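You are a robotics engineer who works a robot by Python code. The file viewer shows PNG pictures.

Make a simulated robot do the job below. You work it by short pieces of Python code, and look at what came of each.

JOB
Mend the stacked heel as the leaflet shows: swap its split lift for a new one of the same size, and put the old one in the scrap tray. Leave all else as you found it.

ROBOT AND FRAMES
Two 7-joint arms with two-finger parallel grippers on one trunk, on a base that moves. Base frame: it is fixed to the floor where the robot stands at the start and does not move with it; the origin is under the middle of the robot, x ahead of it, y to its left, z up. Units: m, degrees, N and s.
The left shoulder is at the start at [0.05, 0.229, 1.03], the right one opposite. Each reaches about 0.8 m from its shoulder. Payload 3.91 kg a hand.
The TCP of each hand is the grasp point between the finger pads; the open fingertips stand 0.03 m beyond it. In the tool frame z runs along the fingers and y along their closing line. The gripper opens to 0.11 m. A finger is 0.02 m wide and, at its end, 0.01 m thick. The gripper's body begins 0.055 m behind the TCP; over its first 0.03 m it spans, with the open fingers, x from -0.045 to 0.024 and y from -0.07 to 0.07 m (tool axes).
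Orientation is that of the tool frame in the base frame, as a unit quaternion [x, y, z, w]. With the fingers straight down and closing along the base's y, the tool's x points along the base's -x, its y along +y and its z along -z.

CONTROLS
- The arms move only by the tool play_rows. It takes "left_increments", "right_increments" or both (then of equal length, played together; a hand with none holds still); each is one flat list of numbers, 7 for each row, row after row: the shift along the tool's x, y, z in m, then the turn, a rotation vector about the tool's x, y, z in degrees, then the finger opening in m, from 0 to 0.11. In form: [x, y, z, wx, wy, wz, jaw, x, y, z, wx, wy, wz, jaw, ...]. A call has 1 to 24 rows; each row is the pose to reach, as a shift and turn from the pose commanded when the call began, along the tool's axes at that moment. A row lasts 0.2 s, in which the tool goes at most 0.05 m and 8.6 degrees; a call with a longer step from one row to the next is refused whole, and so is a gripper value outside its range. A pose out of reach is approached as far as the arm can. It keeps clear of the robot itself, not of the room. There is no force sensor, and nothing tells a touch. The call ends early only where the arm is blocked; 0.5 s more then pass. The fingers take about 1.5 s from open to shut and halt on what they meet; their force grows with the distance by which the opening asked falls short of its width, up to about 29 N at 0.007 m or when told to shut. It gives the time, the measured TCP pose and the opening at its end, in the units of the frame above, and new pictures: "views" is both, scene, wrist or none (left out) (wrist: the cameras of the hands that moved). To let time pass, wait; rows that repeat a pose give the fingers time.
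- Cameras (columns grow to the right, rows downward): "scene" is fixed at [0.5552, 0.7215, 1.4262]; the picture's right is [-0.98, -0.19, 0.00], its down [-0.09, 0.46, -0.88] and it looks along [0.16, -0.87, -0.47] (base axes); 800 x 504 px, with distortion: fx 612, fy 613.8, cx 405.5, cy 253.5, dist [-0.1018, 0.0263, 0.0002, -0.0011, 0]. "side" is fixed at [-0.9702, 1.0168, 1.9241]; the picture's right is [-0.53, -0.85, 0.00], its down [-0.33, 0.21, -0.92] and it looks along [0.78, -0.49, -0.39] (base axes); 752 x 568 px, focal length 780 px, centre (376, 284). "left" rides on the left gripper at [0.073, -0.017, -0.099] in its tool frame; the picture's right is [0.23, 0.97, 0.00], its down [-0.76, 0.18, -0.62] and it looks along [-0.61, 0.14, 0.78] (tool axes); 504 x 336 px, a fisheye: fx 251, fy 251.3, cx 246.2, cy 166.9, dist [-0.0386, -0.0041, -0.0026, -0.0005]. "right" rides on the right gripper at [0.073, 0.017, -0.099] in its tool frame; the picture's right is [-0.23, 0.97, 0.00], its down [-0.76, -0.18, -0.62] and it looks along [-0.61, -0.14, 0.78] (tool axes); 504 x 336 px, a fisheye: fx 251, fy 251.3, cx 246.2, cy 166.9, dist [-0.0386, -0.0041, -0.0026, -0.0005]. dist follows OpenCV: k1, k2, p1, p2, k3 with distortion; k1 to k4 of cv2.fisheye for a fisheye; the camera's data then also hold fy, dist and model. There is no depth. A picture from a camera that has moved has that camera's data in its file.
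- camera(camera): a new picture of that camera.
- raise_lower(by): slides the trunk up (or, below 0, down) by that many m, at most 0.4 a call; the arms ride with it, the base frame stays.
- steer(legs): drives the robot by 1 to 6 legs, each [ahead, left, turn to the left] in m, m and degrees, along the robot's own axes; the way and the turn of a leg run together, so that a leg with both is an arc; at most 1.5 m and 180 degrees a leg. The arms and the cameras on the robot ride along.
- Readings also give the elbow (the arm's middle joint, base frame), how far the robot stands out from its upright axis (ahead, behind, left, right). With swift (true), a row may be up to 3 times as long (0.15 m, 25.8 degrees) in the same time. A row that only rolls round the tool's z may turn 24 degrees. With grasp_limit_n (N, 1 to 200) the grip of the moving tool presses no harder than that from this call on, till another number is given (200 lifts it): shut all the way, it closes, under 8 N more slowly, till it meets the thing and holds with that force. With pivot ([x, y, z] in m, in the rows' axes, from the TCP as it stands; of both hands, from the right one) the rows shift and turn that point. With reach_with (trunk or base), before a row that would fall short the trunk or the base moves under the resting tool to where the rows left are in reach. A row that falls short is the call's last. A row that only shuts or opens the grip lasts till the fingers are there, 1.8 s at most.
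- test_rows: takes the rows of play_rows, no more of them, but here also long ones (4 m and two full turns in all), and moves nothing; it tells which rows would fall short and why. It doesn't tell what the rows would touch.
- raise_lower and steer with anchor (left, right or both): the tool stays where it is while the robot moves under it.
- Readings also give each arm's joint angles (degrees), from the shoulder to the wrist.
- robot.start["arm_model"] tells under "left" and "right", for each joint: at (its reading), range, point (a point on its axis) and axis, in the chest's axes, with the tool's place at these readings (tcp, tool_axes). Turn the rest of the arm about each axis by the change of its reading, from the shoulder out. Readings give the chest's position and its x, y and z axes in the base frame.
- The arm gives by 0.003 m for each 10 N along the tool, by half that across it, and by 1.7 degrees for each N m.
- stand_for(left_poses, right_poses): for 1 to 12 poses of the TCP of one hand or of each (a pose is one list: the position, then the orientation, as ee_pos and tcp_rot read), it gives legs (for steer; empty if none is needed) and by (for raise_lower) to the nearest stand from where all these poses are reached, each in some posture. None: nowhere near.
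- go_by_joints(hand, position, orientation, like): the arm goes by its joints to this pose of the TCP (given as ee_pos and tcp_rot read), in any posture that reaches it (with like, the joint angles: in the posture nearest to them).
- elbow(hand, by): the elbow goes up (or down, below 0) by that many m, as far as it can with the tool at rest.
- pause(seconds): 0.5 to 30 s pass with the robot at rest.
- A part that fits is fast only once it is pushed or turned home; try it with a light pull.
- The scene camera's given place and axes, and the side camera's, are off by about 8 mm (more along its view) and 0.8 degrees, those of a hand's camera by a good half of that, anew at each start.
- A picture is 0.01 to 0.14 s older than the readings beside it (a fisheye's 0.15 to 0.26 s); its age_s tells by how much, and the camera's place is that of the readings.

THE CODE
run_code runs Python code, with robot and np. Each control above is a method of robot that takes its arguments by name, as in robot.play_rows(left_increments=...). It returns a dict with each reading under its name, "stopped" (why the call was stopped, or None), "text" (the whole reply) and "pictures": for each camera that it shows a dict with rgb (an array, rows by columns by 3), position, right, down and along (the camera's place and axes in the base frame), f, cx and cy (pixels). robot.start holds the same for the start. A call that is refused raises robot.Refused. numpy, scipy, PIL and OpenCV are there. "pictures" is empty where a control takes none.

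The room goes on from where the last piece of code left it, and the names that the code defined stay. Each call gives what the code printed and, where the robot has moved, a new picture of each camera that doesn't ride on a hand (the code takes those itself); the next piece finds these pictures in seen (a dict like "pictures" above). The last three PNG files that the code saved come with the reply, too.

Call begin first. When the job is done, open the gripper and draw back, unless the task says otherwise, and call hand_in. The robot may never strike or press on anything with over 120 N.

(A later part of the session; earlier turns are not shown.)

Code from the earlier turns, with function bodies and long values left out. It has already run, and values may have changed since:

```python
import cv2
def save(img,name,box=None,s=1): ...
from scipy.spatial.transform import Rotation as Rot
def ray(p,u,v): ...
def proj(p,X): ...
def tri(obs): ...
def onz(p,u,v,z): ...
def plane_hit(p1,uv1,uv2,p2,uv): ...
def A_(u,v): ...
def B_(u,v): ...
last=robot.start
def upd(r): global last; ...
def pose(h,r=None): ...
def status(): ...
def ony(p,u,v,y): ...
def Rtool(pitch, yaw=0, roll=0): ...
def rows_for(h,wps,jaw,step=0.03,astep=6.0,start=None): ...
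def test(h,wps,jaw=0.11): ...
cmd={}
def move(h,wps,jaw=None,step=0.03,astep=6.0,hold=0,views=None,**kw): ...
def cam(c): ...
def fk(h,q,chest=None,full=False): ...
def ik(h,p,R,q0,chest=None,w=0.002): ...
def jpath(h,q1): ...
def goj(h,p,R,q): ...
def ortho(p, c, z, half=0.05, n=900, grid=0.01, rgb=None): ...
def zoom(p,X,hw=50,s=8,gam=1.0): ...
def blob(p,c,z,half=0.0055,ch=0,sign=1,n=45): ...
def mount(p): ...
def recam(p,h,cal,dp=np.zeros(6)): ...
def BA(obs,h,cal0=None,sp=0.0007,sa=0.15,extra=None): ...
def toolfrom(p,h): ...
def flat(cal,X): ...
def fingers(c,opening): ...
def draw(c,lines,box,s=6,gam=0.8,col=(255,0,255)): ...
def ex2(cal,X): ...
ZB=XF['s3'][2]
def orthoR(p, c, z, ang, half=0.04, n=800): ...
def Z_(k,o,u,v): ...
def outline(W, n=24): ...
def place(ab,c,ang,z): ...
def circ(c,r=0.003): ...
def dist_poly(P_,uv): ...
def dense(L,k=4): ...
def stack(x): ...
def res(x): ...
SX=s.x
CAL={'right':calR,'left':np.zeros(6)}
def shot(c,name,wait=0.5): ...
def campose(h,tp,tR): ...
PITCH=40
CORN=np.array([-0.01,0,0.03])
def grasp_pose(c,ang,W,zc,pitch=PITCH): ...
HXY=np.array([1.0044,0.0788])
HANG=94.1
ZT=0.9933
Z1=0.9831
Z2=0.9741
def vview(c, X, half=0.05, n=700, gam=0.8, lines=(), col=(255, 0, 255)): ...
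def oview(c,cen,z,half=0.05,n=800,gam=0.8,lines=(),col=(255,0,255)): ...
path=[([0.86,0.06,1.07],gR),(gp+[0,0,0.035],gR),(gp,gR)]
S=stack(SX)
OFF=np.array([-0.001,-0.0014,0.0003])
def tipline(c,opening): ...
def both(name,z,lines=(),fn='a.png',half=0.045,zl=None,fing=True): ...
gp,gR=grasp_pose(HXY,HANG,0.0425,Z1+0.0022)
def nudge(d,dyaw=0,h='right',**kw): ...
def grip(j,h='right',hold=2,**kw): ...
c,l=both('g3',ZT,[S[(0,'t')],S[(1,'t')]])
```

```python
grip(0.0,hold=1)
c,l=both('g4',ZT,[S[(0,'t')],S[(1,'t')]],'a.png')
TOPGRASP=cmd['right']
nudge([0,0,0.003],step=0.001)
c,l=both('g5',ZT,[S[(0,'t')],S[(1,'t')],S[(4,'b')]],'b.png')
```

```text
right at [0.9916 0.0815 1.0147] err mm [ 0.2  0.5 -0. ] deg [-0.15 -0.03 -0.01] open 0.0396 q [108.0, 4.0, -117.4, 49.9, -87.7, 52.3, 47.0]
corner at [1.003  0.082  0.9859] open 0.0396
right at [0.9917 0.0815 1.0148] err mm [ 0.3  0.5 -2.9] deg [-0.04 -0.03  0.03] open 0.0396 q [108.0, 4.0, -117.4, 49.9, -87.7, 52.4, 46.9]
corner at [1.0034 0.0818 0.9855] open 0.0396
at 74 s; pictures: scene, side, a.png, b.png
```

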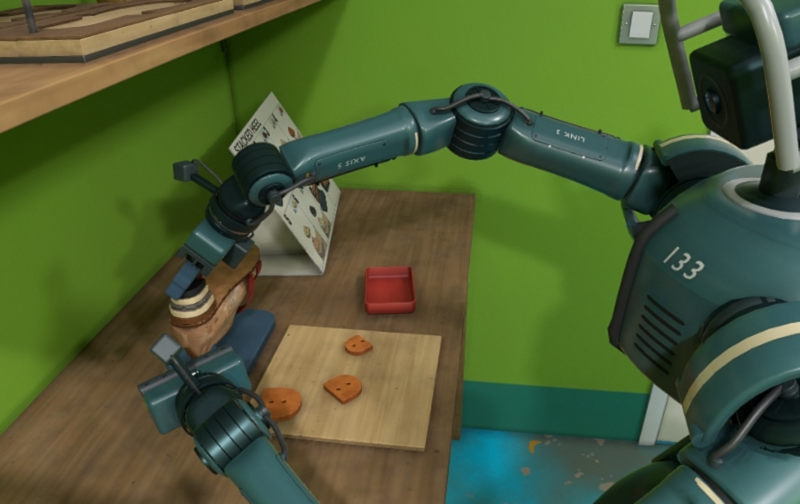

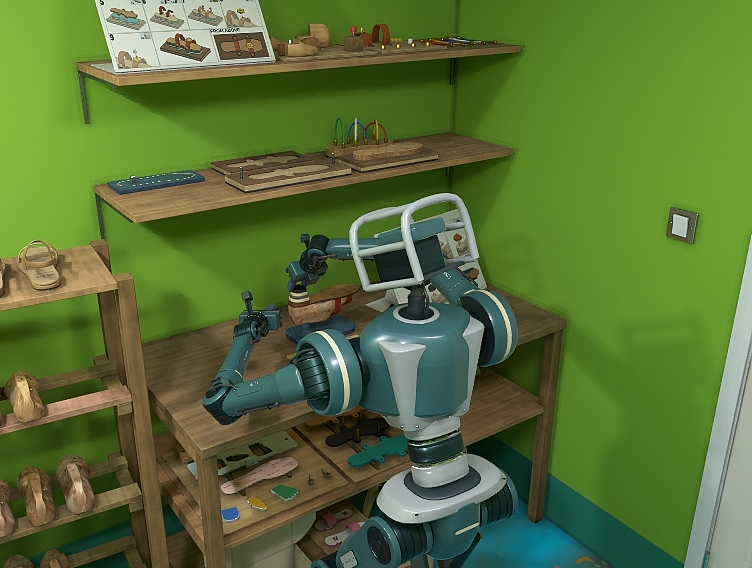

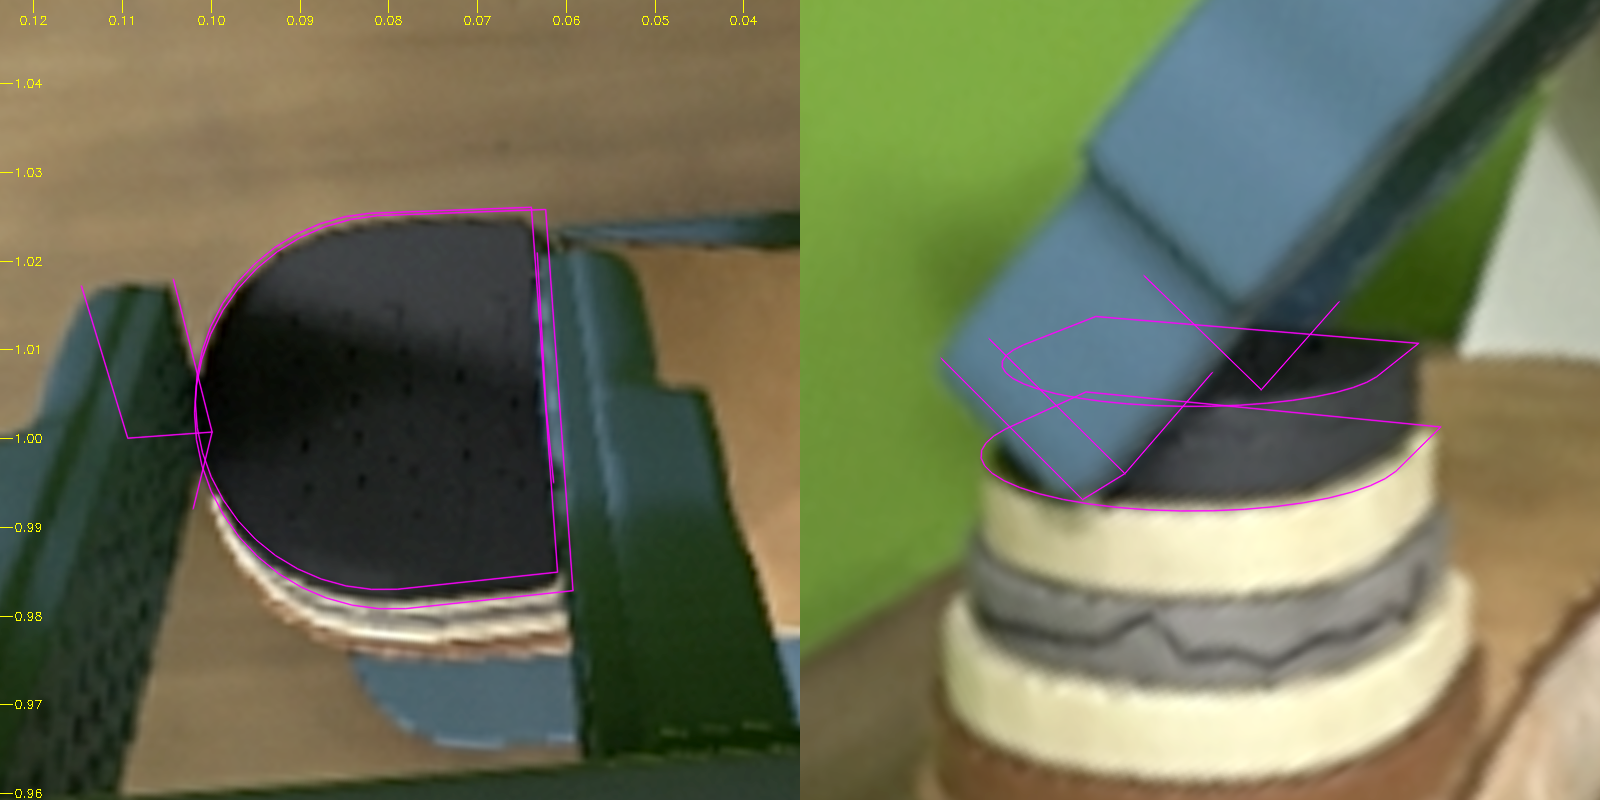

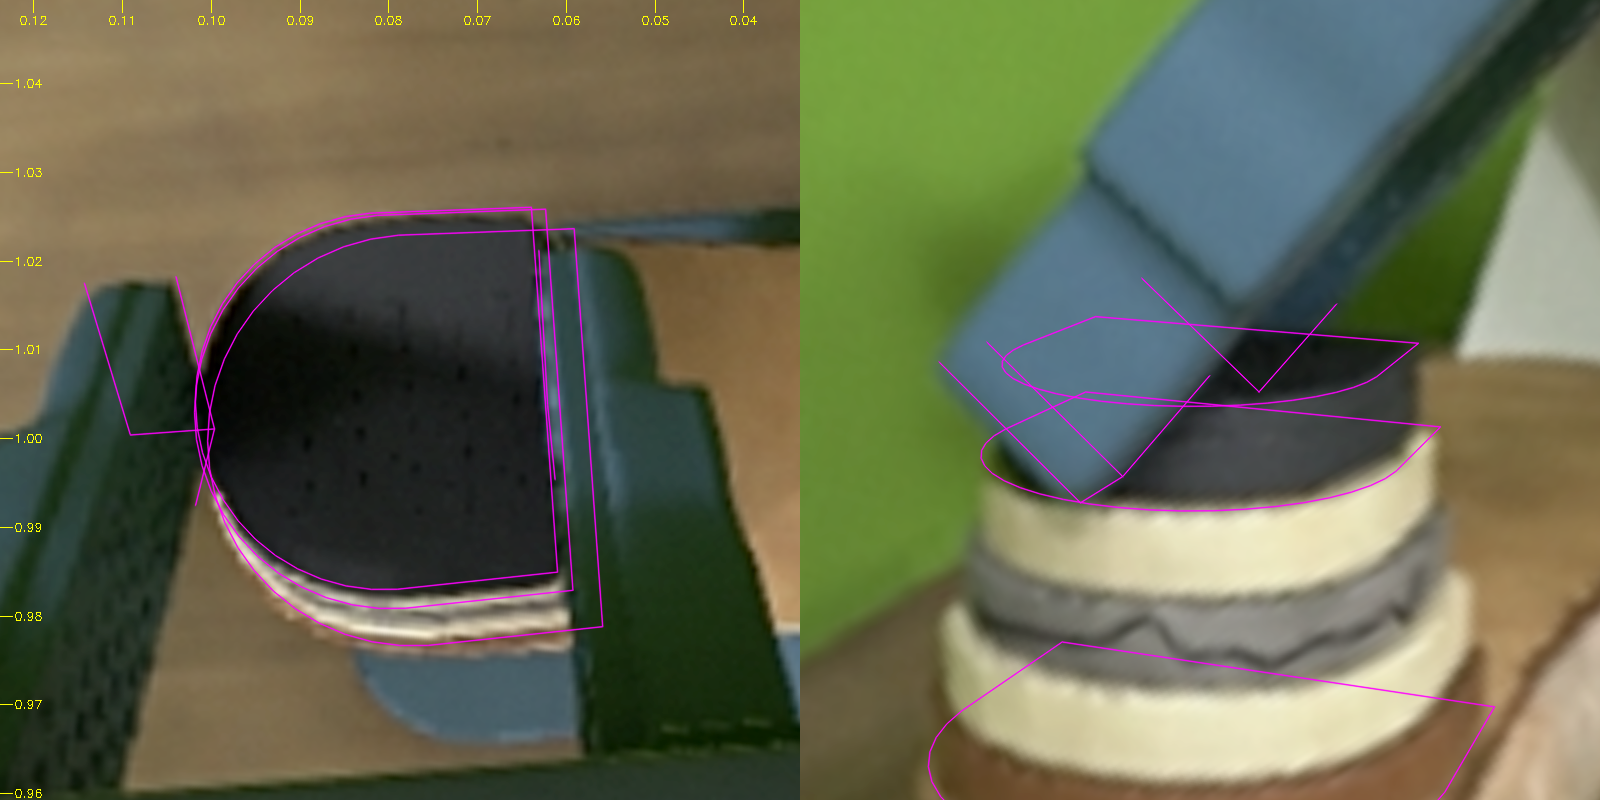

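```python
for i in range(4):
    nudge([0,0,0.0012],step=0.0006)
    e=cmd['right'][0][2]-last['right_ee_pos'][2]
    if e<0.002 or last['right_opening']<0.038: break
c,l=both('g6',ZT,[S[(0,'t')],S[(1,'t')]],'b.png')
```

```text
right at [0.9918 0.0816 1.0148] err mm [ 0.4  0.6 -4.1] deg [-0.15 -0.03 -0.01] open 0.0396 q [108.0, 4.0, -117.3, 49.8, -87.6, 52.5, 46.8]
right at [0.9908 0.0818 1.0195] err mm [-0.6  0.8 -0.6] deg [ 0.03 -0.02  0.18] open 0.0396 q [108.4, 4.2, -117.2, 50.1, -87.6, 52.6, 46.8]
corner at [1.0021 0.0829 0.9897] open 0.0396
at 77 s; pictures: scene, side, b.png
```

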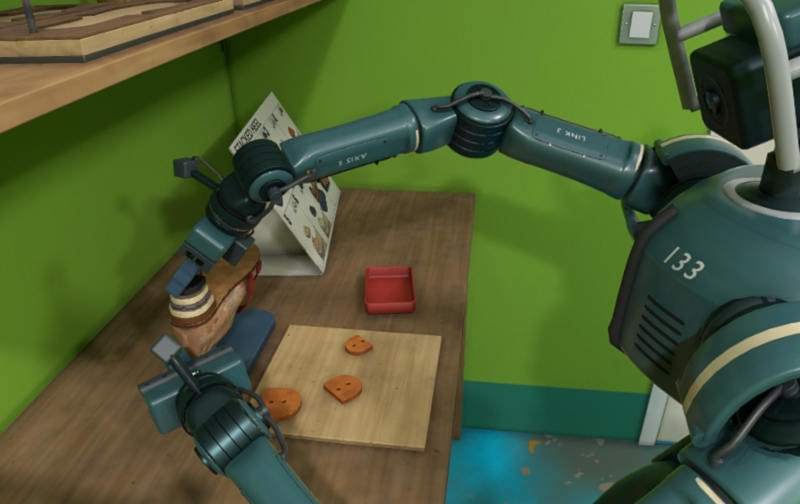

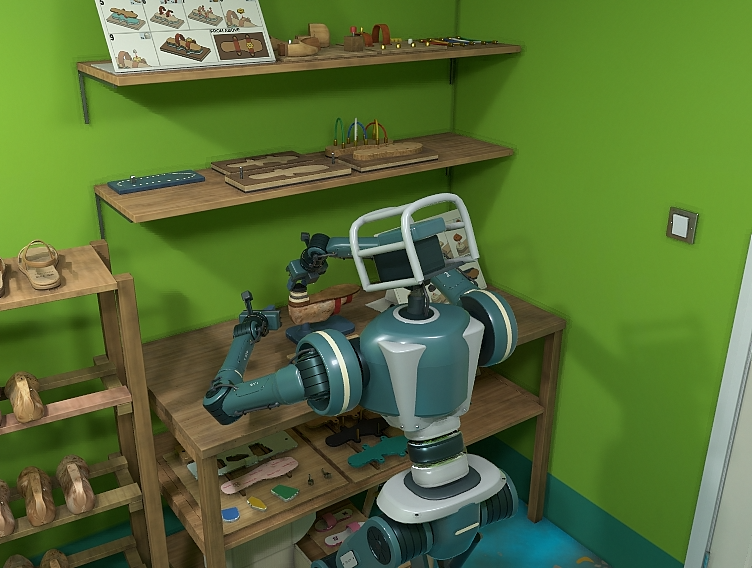

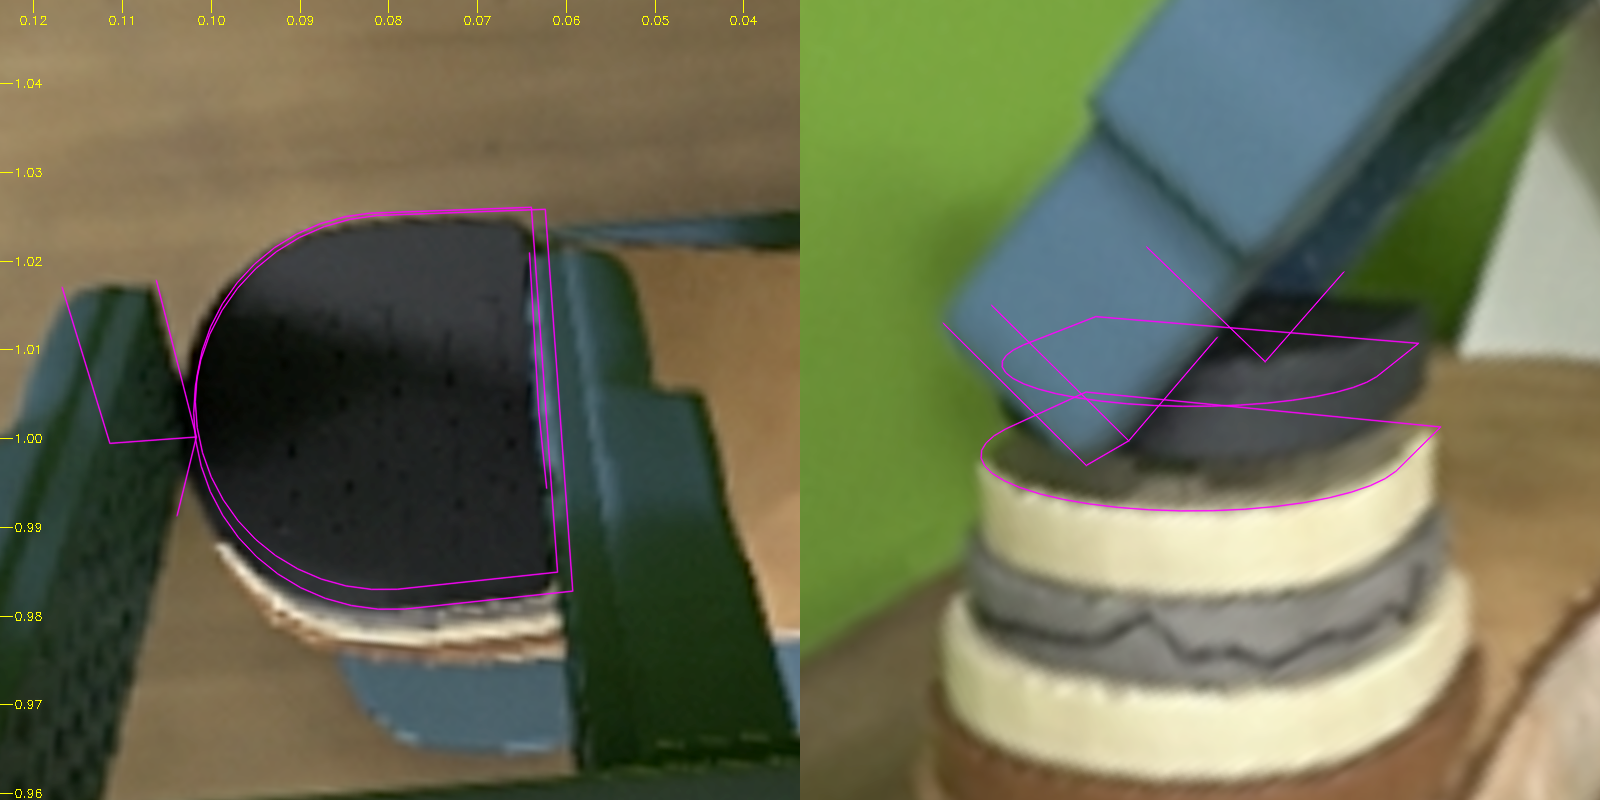

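```python
nudge([0,0,0.007],step=0.002)
c,l=both('g7',ZT,[S[(1,'t')]],'a.png',fing=False)
nudge([0,0,0.015],step=0.004)
c,l=both('g8',ZT,[S[(1,'t')]],'b.png',fing=False)
```

```text
right at [0.9908 0.0799 1.027 ] err mm [-0.6 -1.1 -0.1] deg [ 0.03 -0.02  0.18] open 0.0396 q [108.8, 3.9, -116.6, 49.2, -87.0, 53.4, 45.8]
corner at [1.0026 0.0819 0.9972] open 0.0396
right at [0.9924 0.0804 1.043 ] err mm [ 1.  -0.6  0.9] deg [-0.04 -0.13  0.03] open 0.0396 q [109.7, 3.6, -115.6, 47.7, -86.0, 54.9, 44.0]
corner at [1.0038 0.0819 1.0129] open 0.0396
at 81 s; pictures: scene, side, a.png, b.png
```

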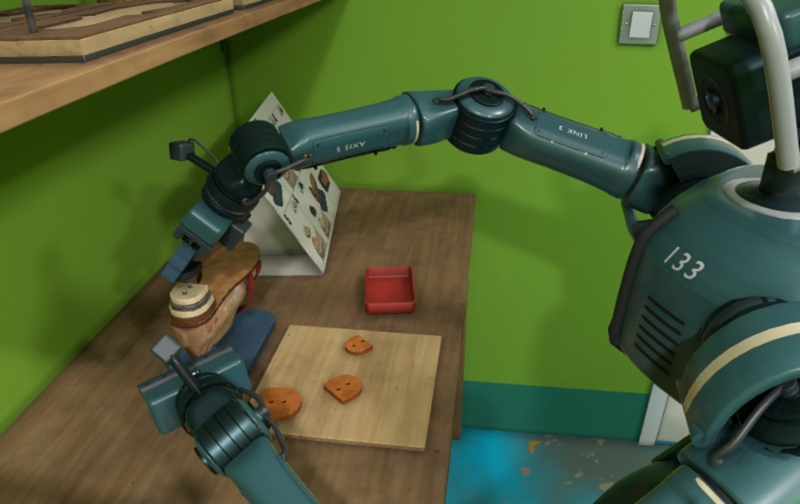

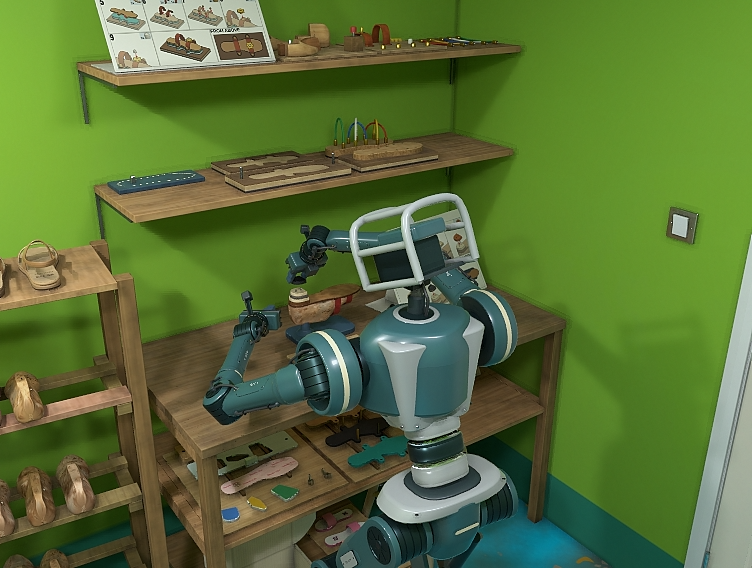

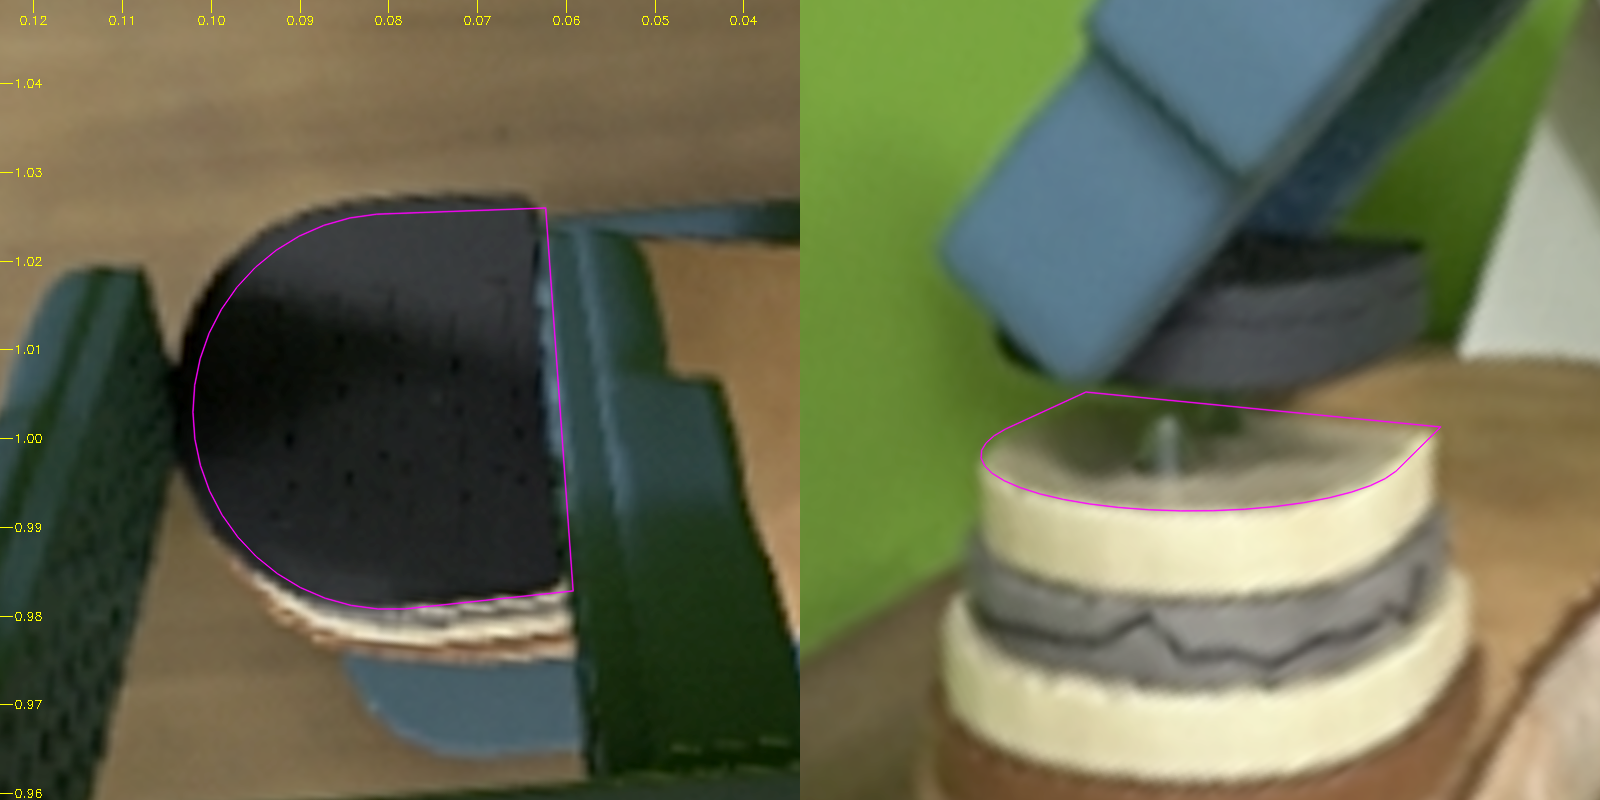

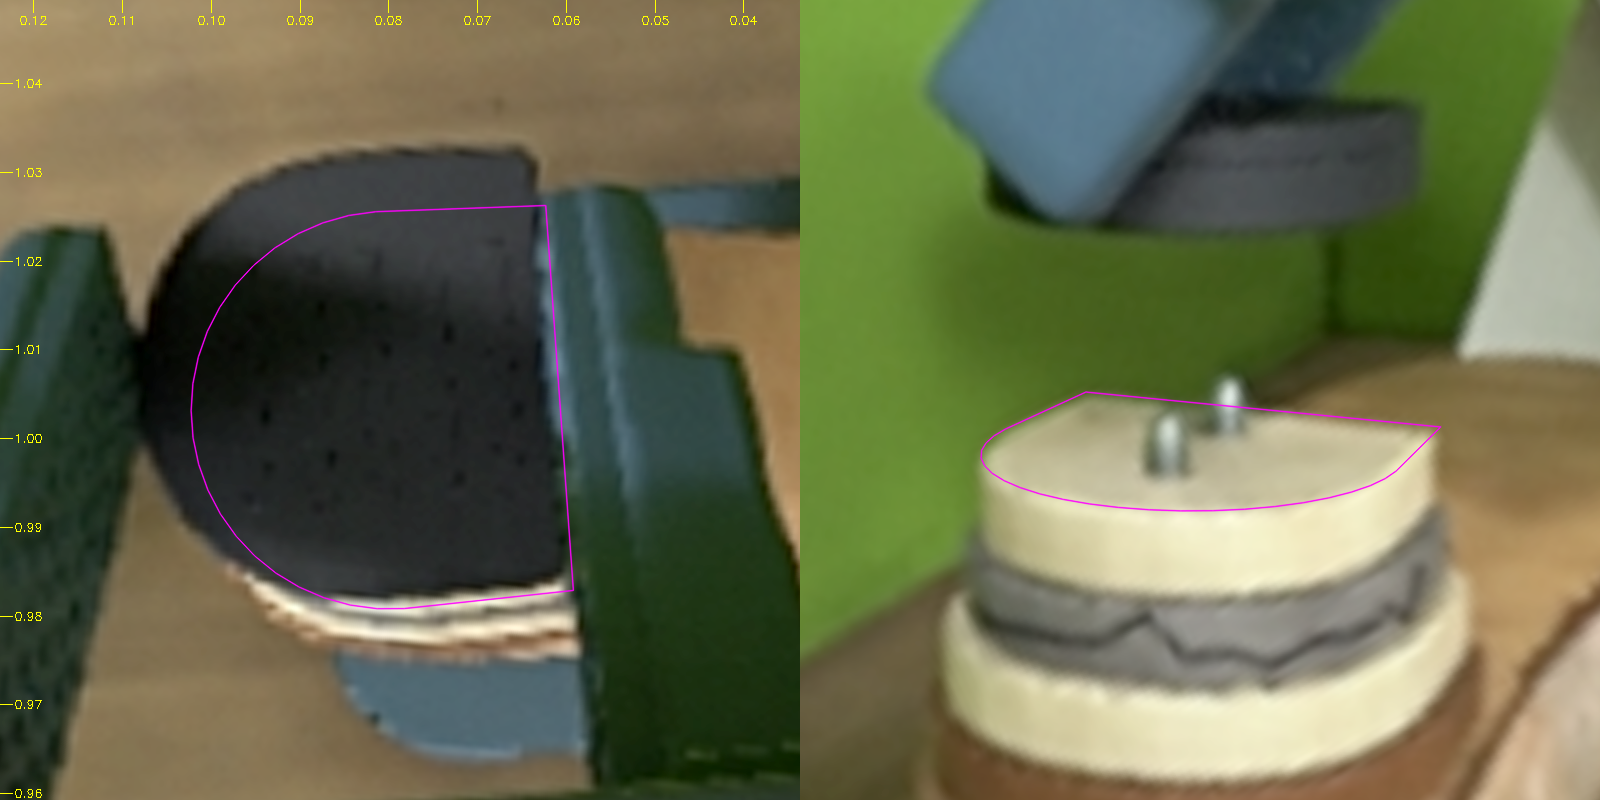

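```python
PT=np.array([0.872,-0.008])
def carry_to(xy,W,zc,hover=0.012,ang=HANG):
    gp,gR=grasp_pose(xy,ang,W,zc+hover)
    p,R=cmd['right']
    zt=max(p[2],gp[2])
    move('right',[(np.r_[min(p[0],0.88),p[1],zt],R),(np.r_[gp[:2],zt],gR),(gp+[0,0,0.02],gR),(gp,gR)],step=0.02)
carry_to(PT,0.0425,ZB+0.0025)
c=shot('right','p1');print(c['tool'][0]+c['tool'][1].apply(CORN))
save(np.hstack([oview(c,PT,ZB,0.07)]),'a.png')
```

```text
right at [ 0.8602 -0.0061  0.8713] err mm [ 0.7 -0.5  0.3] deg [-0.07 -0.14  0.14] open 0.0396 q [105.0, 29.7, -125.4, 99.4, -127.7, 48.7, 87.6]
[ 0.8716 -0.005   0.842 ]
at 86 s; pictures: scene, side, a.png
```

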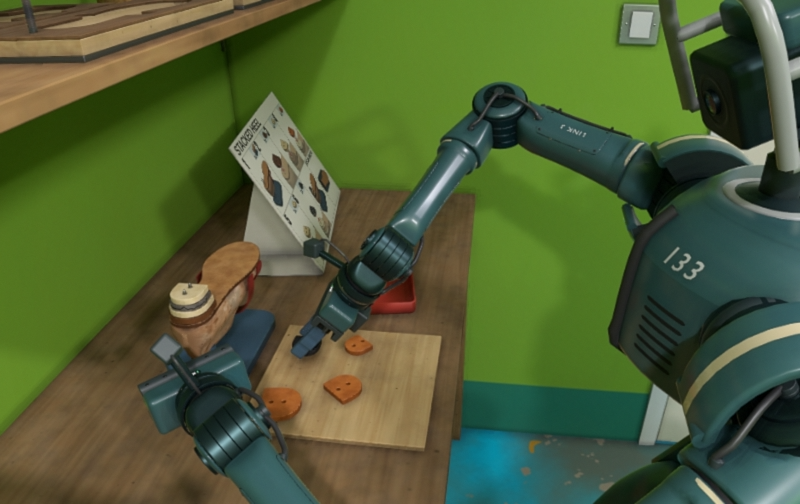

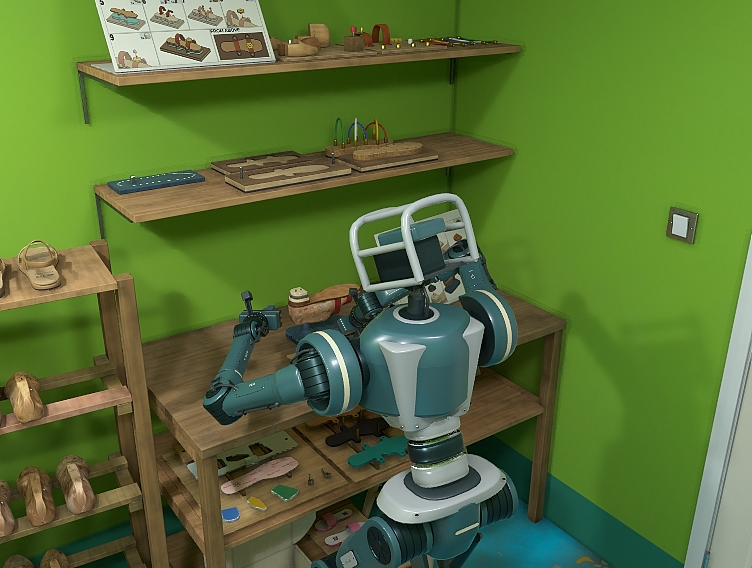

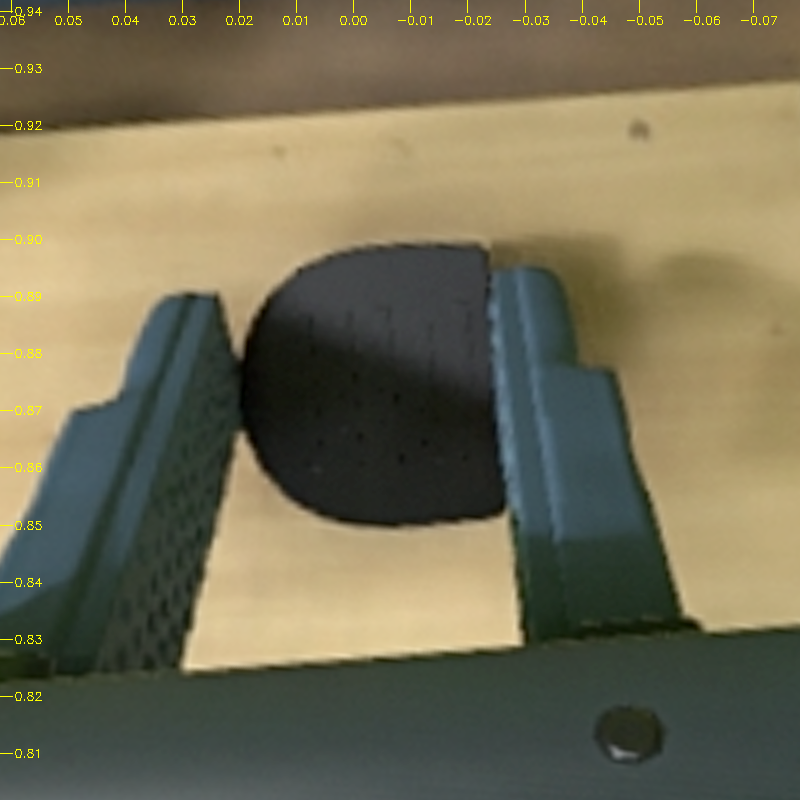

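```python
def cornz():
    p,R=pose('right');return p+R.apply(CORN)
def touch_down(first,n=5,d=0.001,thr=0.0013):
    nudge([0,0,-first],step=0.003)
    e0=last['right_ee_pos'][2]-cmd['right'][0][2];print('corner',cornz())
    for i in range(n):
        nudge([0,0,-d],step=0.001)
        e=last['right_ee_pos'][2]-cmd['right'][0][2];print('  corner',cornz(),'lag',round((e-e0)*1000,1))
        if e-e0>thr: return e-e0
    return None
lag=touch_down(0.010)
```

```text
right at [ 0.8588 -0.0061  0.862 ] err mm [-0.7 -0.5  1. ] deg [-0.04 -0.13  0.03] open 0.0396 q [103.5, 29.6, -125.5, 99.1, -129.4, 48.5, 88.6]
corner [ 0.8705 -0.0053  0.8326]
right at [ 0.8599 -0.0061  0.8603] err mm [ 0.4 -0.5  0.3] deg [-0.04 -0.13  0.03] open 0.0396 q [103.4, 29.6, -125.4, 99.0, -129.6, 48.5, 88.7]
  corner [ 0.8716 -0.0053  0.8309] lag -0.7
right at [ 0.8601 -0.0061  0.858 ] err mm [ 0.6 -0.5 -1. ] deg [-0.04 -0.13  0.03] open 0.0396 q [103.2, 29.6, -125.4, 98.9, -129.7, 48.5, 88.7]
  corner [ 0.8718 -0.0053  0.8286] lag -2.0
right at [ 0.8601 -0.0061  0.858 ] err mm [ 0.6 -0.5 -0. ] deg [-0.14 -0.14 -0.01] open 0.0396 q [103.2, 29.5, -125.4, 98.9, -129.8, 48.6, 88.7]
  corner [ 0.8718 -0.0053  0.8286] lag -1.0
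right at [ 0.86   -0.0061  0.858 ] err mm [ 0.5 -0.5  1. ] deg [-0.25 -0.14 -0.05] open 0.0396 q [103.2, 29.5, -125.4, 98.9, -129.8, 48.6, 88.7]
  corner [ 0.8717 -0.0054  0.8286] lag 0.0
right at [ 0.86   -0.0061  0.858 ] err mm [ 0.5 -0.5  2. ] deg [-0.25 -0.14 -0.05] open 0.0396 q [103.1, 29.5, -125.4, 98.9, -129.8, 48.6, 88.7]
  corner [ 0.8717 -0.0054  0.8286] lag 1.0
at 90 s; pictures: scene, side
```

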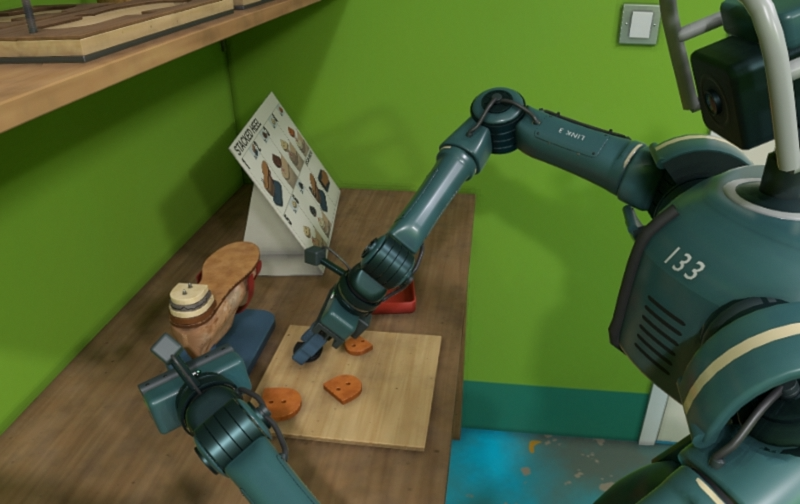

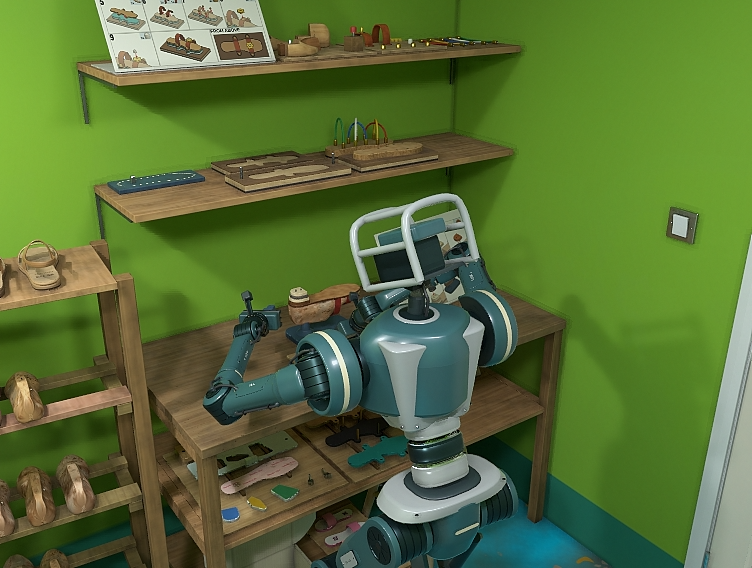

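```python
nudge([0,0,0.0026]);TOPPUT=cmd['right']
grip(0.058)
c=shot('right','p2');save(oview(c,PT,ZB+0.0102,0.05,lines=[place(outline(0.0425),PT,HANG,ZB+0.0102)]),'b.png')
nudge([0,0,0.03],step=0.01)
def to_heel(W,zc,jaw=None,off=np.zeros(3)):
    gp,gR=grasp_pose(HXY,HANG,W,zc);gp=gp+off
    p,R=cmd['right']
    move('right',[(np.r_[min(p[0],0.86),p[1],max(p[2],0.98)],R),(np.array([0.88,gp[1]-0.02,1.05]),gR),(np.r_[gp[:2],max(1.05,gp[2])],gR)],step=0.025,jaw=jaw)
    move('right',(gp,gR),step=0.008)
to_heel(0.0465,Z1+0.012,jaw=0.062)
c,l=both('k1',Z1,[S[(1,'t')]]+[circ(x,0.0025) for x in place([[0.009,0],[-0.009,0]],HXY,HANG,Z1)],'a.png')
```

```text
right at [ 0.8601 -0.0061  0.858 ] err mm [ 0.6 -0.5 -0.6] deg [-0.07 -0.14  0.14] open 0.0396 q [103.2, 29.7, -125.4, 98.9, -129.7, 48.5, 88.6]
right at [ 0.8592 -0.007   0.8598] err mm [-0.3 -1.4  1.2] deg [-0.19 -0.03  0.1 ] open 0.0581 q [103.0, 29.7, -125.4, 98.7, -129.7, 48.3, 88.4]
right at [ 0.8588 -0.0076  0.8902] err mm [-0.7 -2.   1.6] deg [-0.04 -0.13  0.03] open 0.0581 q [106.5, 31.0, -123.9, 100.6, -125.4, 50.0, 85.2]
right at [0.9929 0.0806 1.0513] err mm [ 1.1 -1.   1.3] deg [-0.01  0.08  0.29] open 0.0624 q [108.0, 4.0, -109.4, 46.4, -90.5, 58.3, 42.7]
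right at [0.9896 0.083  1.0247] err mm [-2.2  1.4  0.2] deg [-0.08 -0.03  0.14] open 0.0624 q [106.4, 4.9, -110.9, 49.4, -92.7, 55.9, 46.1]
corner at [1.0017 0.0834 0.9952] open 0.0624
at 98 s; pictures: scene, side, b.png, a.png
```

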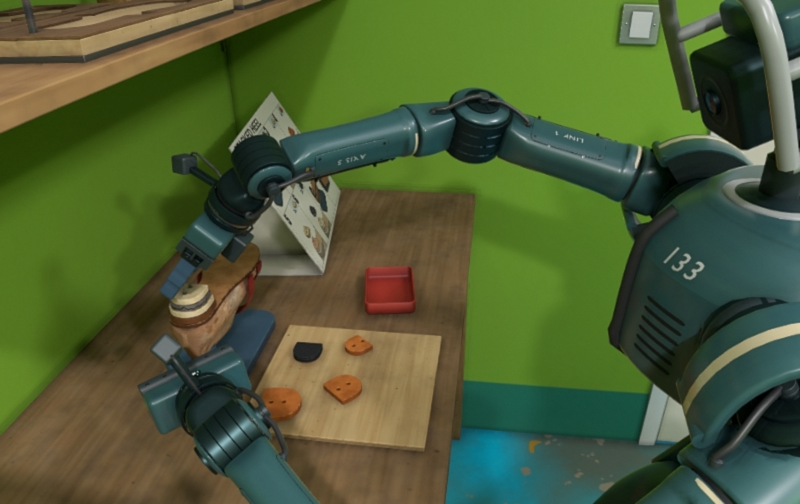

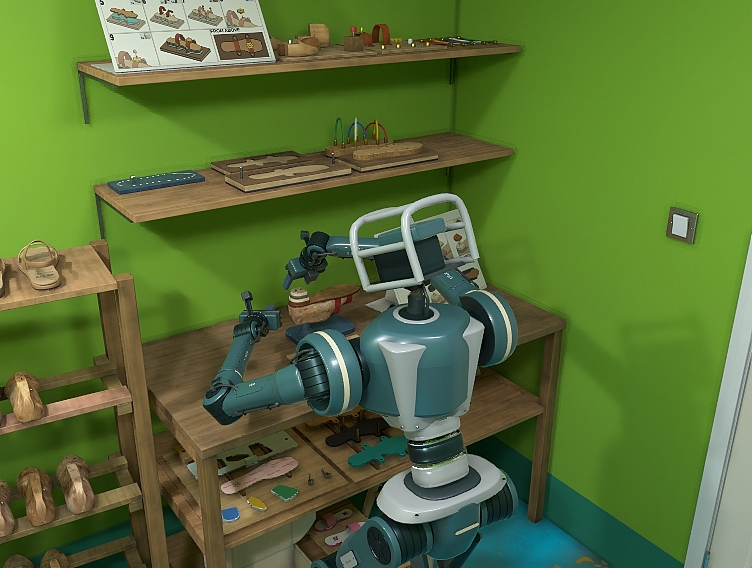

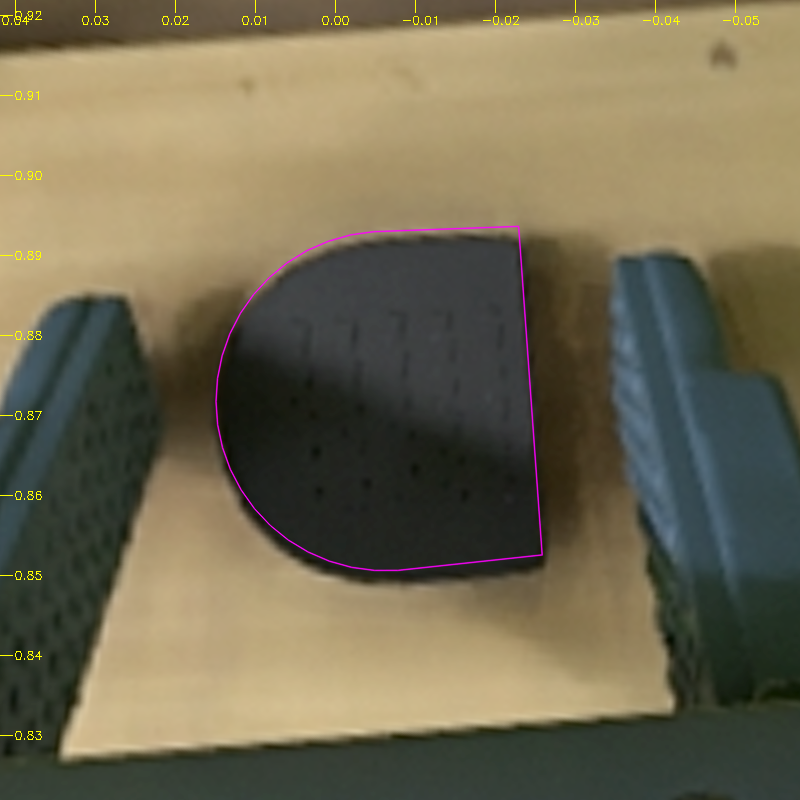

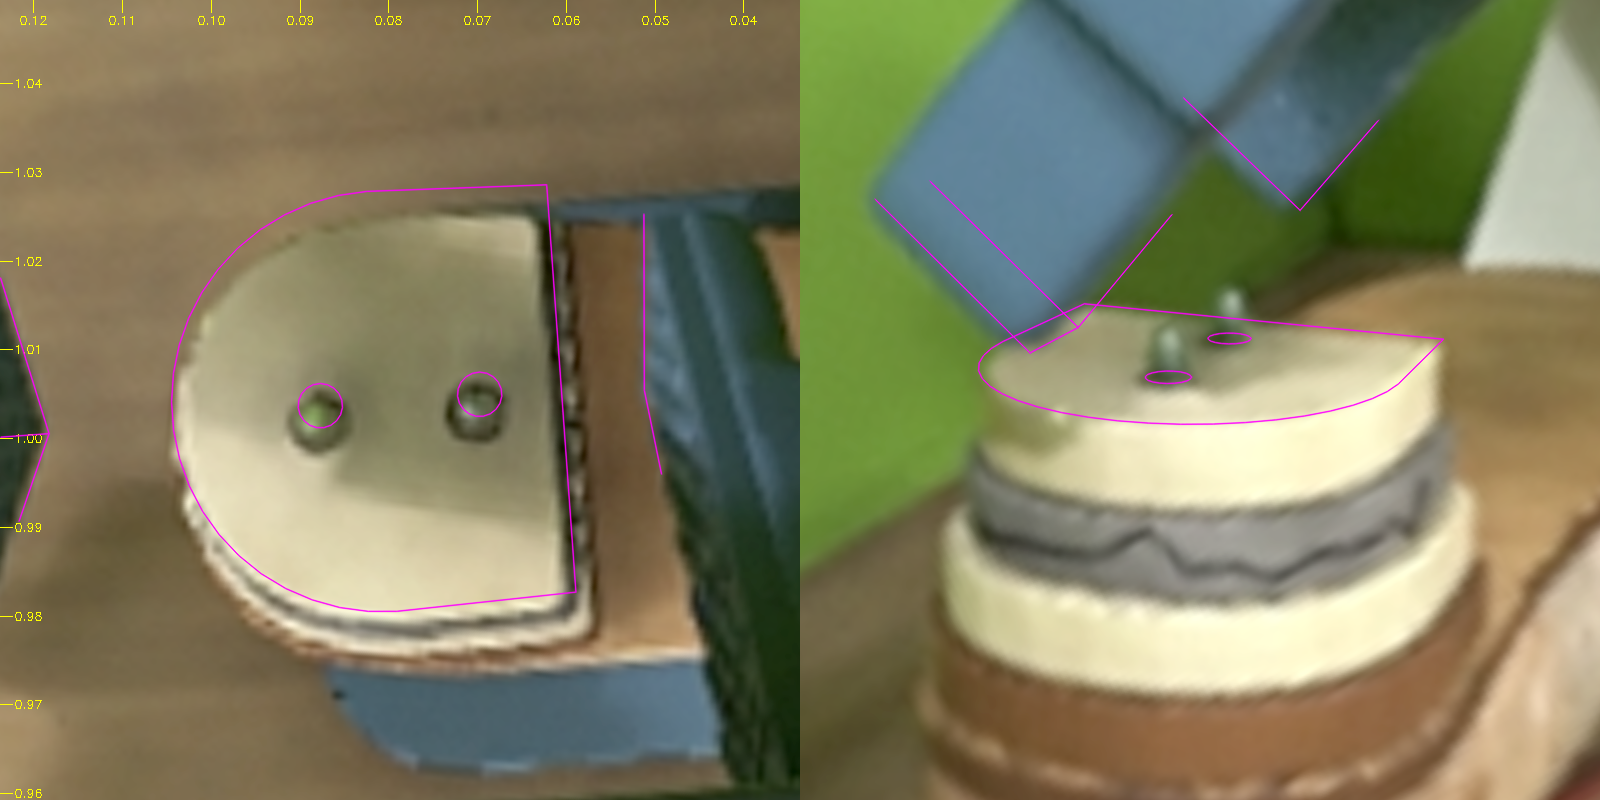

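```python
def pins(z,xy=None,r=0.0025): return [circ(x,r) for x in place([[0.009,0],[-0.009,0]],HXY if xy is None else xy,HANG,z)]
gp,gR=grasp_pose(HXY,HANG,0.046,Z2+0.0020)
move('right',(gp+[-0.0003,-0.0004,0],gR),step=0.005)
grip(0.050)
c,l=both('k2',Z1,[place(outline(0.046),HXY,HANG,Z1),place(outline(0.05),HXY,HANG,Z2)]+pins(Z1),'a.png')
```

```text
right at [0.9908 0.0805 1.0058] err mm [-0.8 -0.6  0.3] deg [-0.1  -0.14 -0.12] open 0.0624 q [104.9, 5.3, -111.8, 50.5, -94.2, 54.2, 47.8]
right at [0.9909 0.0803 1.006 ] err mm [-0.7 -0.8  0.5] deg [-0.1  -0.14 -0.12] open 0.0502 q [104.9, 5.3, -111.8, 50.5, -94.2, 54.2, 47.8]
corner at [1.003  0.0811 0.976 ] open 0.0502
at 101 s; pictures: scene, side, a.png
```

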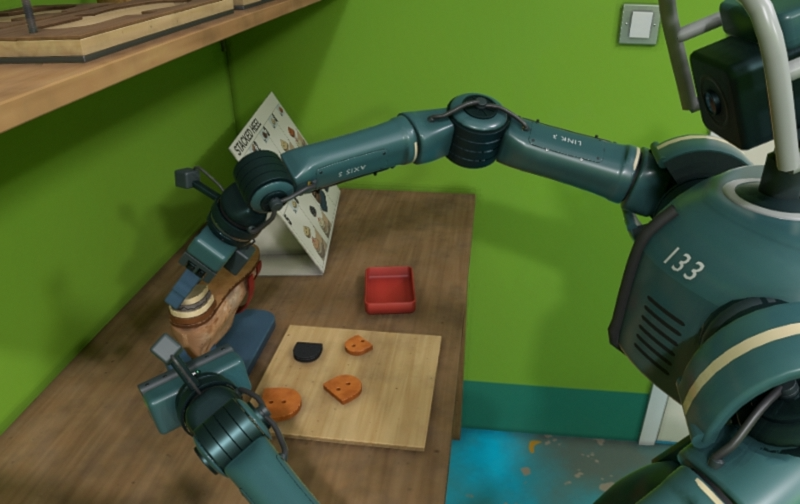

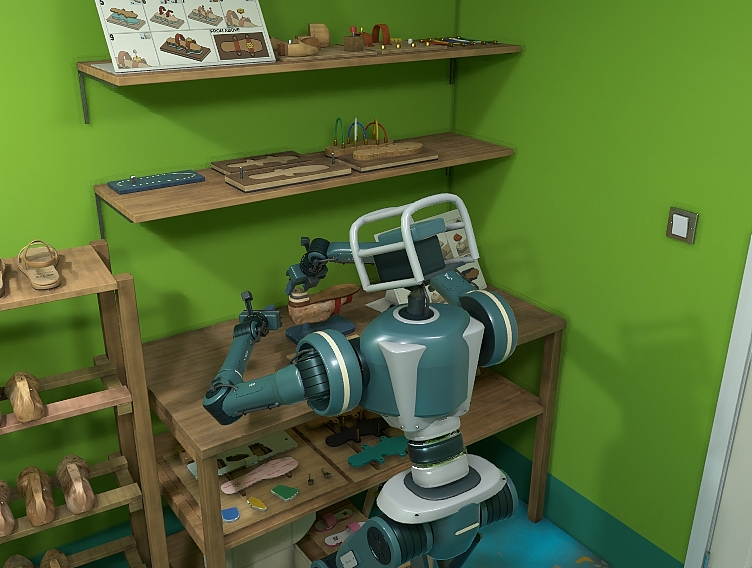

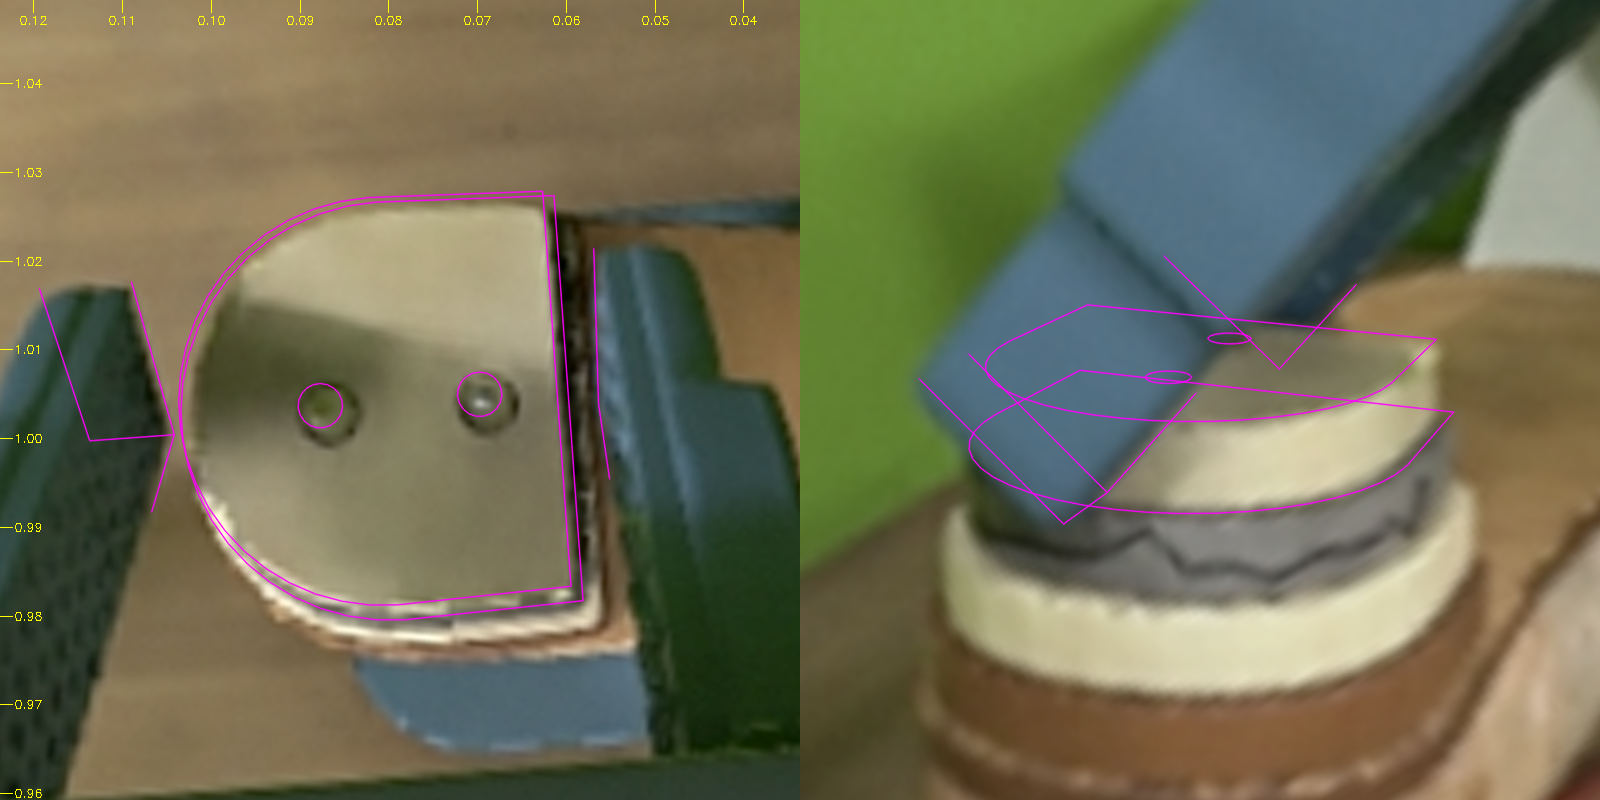

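```python
grip(0.0,hold=1);CREAMGRASP=cmd['right']
c,l=both('k3',Z1,pins(Z1),'a.png')
def pull(total,d=0.0015,maxlag=0.0065):
    z0=last['right_ee_pos'][2];op=last['right_opening'];done=0
    while done<total-1e-6:
        lag=cmd['right'][0][2]-last['right_ee_pos'][2]
        s=d if (lag>0.0015 or done<0.004) else 0.004
        nudge([0,0,s],step=0.0015);done+=s
        lag=cmd['right'][0][2]-last['right_ee_pos'][2]
        if lag>maxlag or last['right_opening']<op-0.002: print('halt, lag',lag);return False
    return True
ok=pull(0.022)
c,l=both('k4',Z1,pins(Z1),'b.png',fing=False,zl=0.985)
```

```text
right at [0.9908 0.0804 1.006 ] err mm [-0.8 -0.7  0.5] deg [-0.1  -0.14 -0.12] open 0.0412 q [104.9, 5.3, -111.8, 50.5, -94.2, 54.2, 47.8]
corner at [1.003  0.0811 0.9761] open 0.0412
right at [0.9906 0.0812 1.0079] err mm [-1.   0.1  0.9] deg [ 0.03 -0.02  0.18] open 0.0412 q [105.0, 5.3, -111.7, 50.5, -94.1, 54.4, 47.7]
right at [0.9912 0.08   1.008 ] err mm [-0.4 -1.1 -0.5] deg [-0.04 -0.03  0.03] open 0.0412 q [105.1, 5.3, -111.7, 50.4, -94.0, 54.5, 47.6]
right at [0.9902 0.0802 1.0098] err mm [-1.4 -0.9 -0.2] deg [-0.04 -0.03  0.03] open 0.0412 q [105.2, 5.3, -111.6, 50.4, -94.0, 54.6, 47.5]
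right at [0.9911 0.0819 1.0152] err mm [-0.5  0.8  1.2] deg [-0.04 -0.03  0.03] open 0.0412 q [105.5, 5.1, -111.3, 50.0, -93.6, 55.1, 47.0]
right at [0.9916 0.081  1.0164] err mm [ 0.  -0.1 -1.6] deg [-0.18 -0.14  0.1 ] open 0.0412 q [105.7, 5.1, -111.1, 49.6, -93.4, 55.3, 46.5]
right at [0.9917 0.0806 1.0192] err mm [ 0.1 -0.5 -0.3] deg [-0.14 -0.14 -0.01] open 0.0412 q [105.9, 5.3, -111.1, 50.1, -93.4, 55.4, 46.7]
right at [0.9922 0.0802 1.0228] err mm [ 0.6 -0.9 -0.7] deg [-0.14 -0.14 -0.01] open 0.0412 q [106.2, 5.1, -110.7, 49.4, -93.0, 55.9, 46.0]
right at [0.9903 0.0824 1.0289] err mm [-1.3  1.3  1.4] deg [-0.04 -0.03  0.03] open 0.0412 q [106.5, 4.9, -110.5, 49.1, -92.7, 56.3, 45.7]
corner at [1.0027 0.0835 0.9988] open 0.0412
at 109 s; pictures: scene, side, a.png, b.png
```

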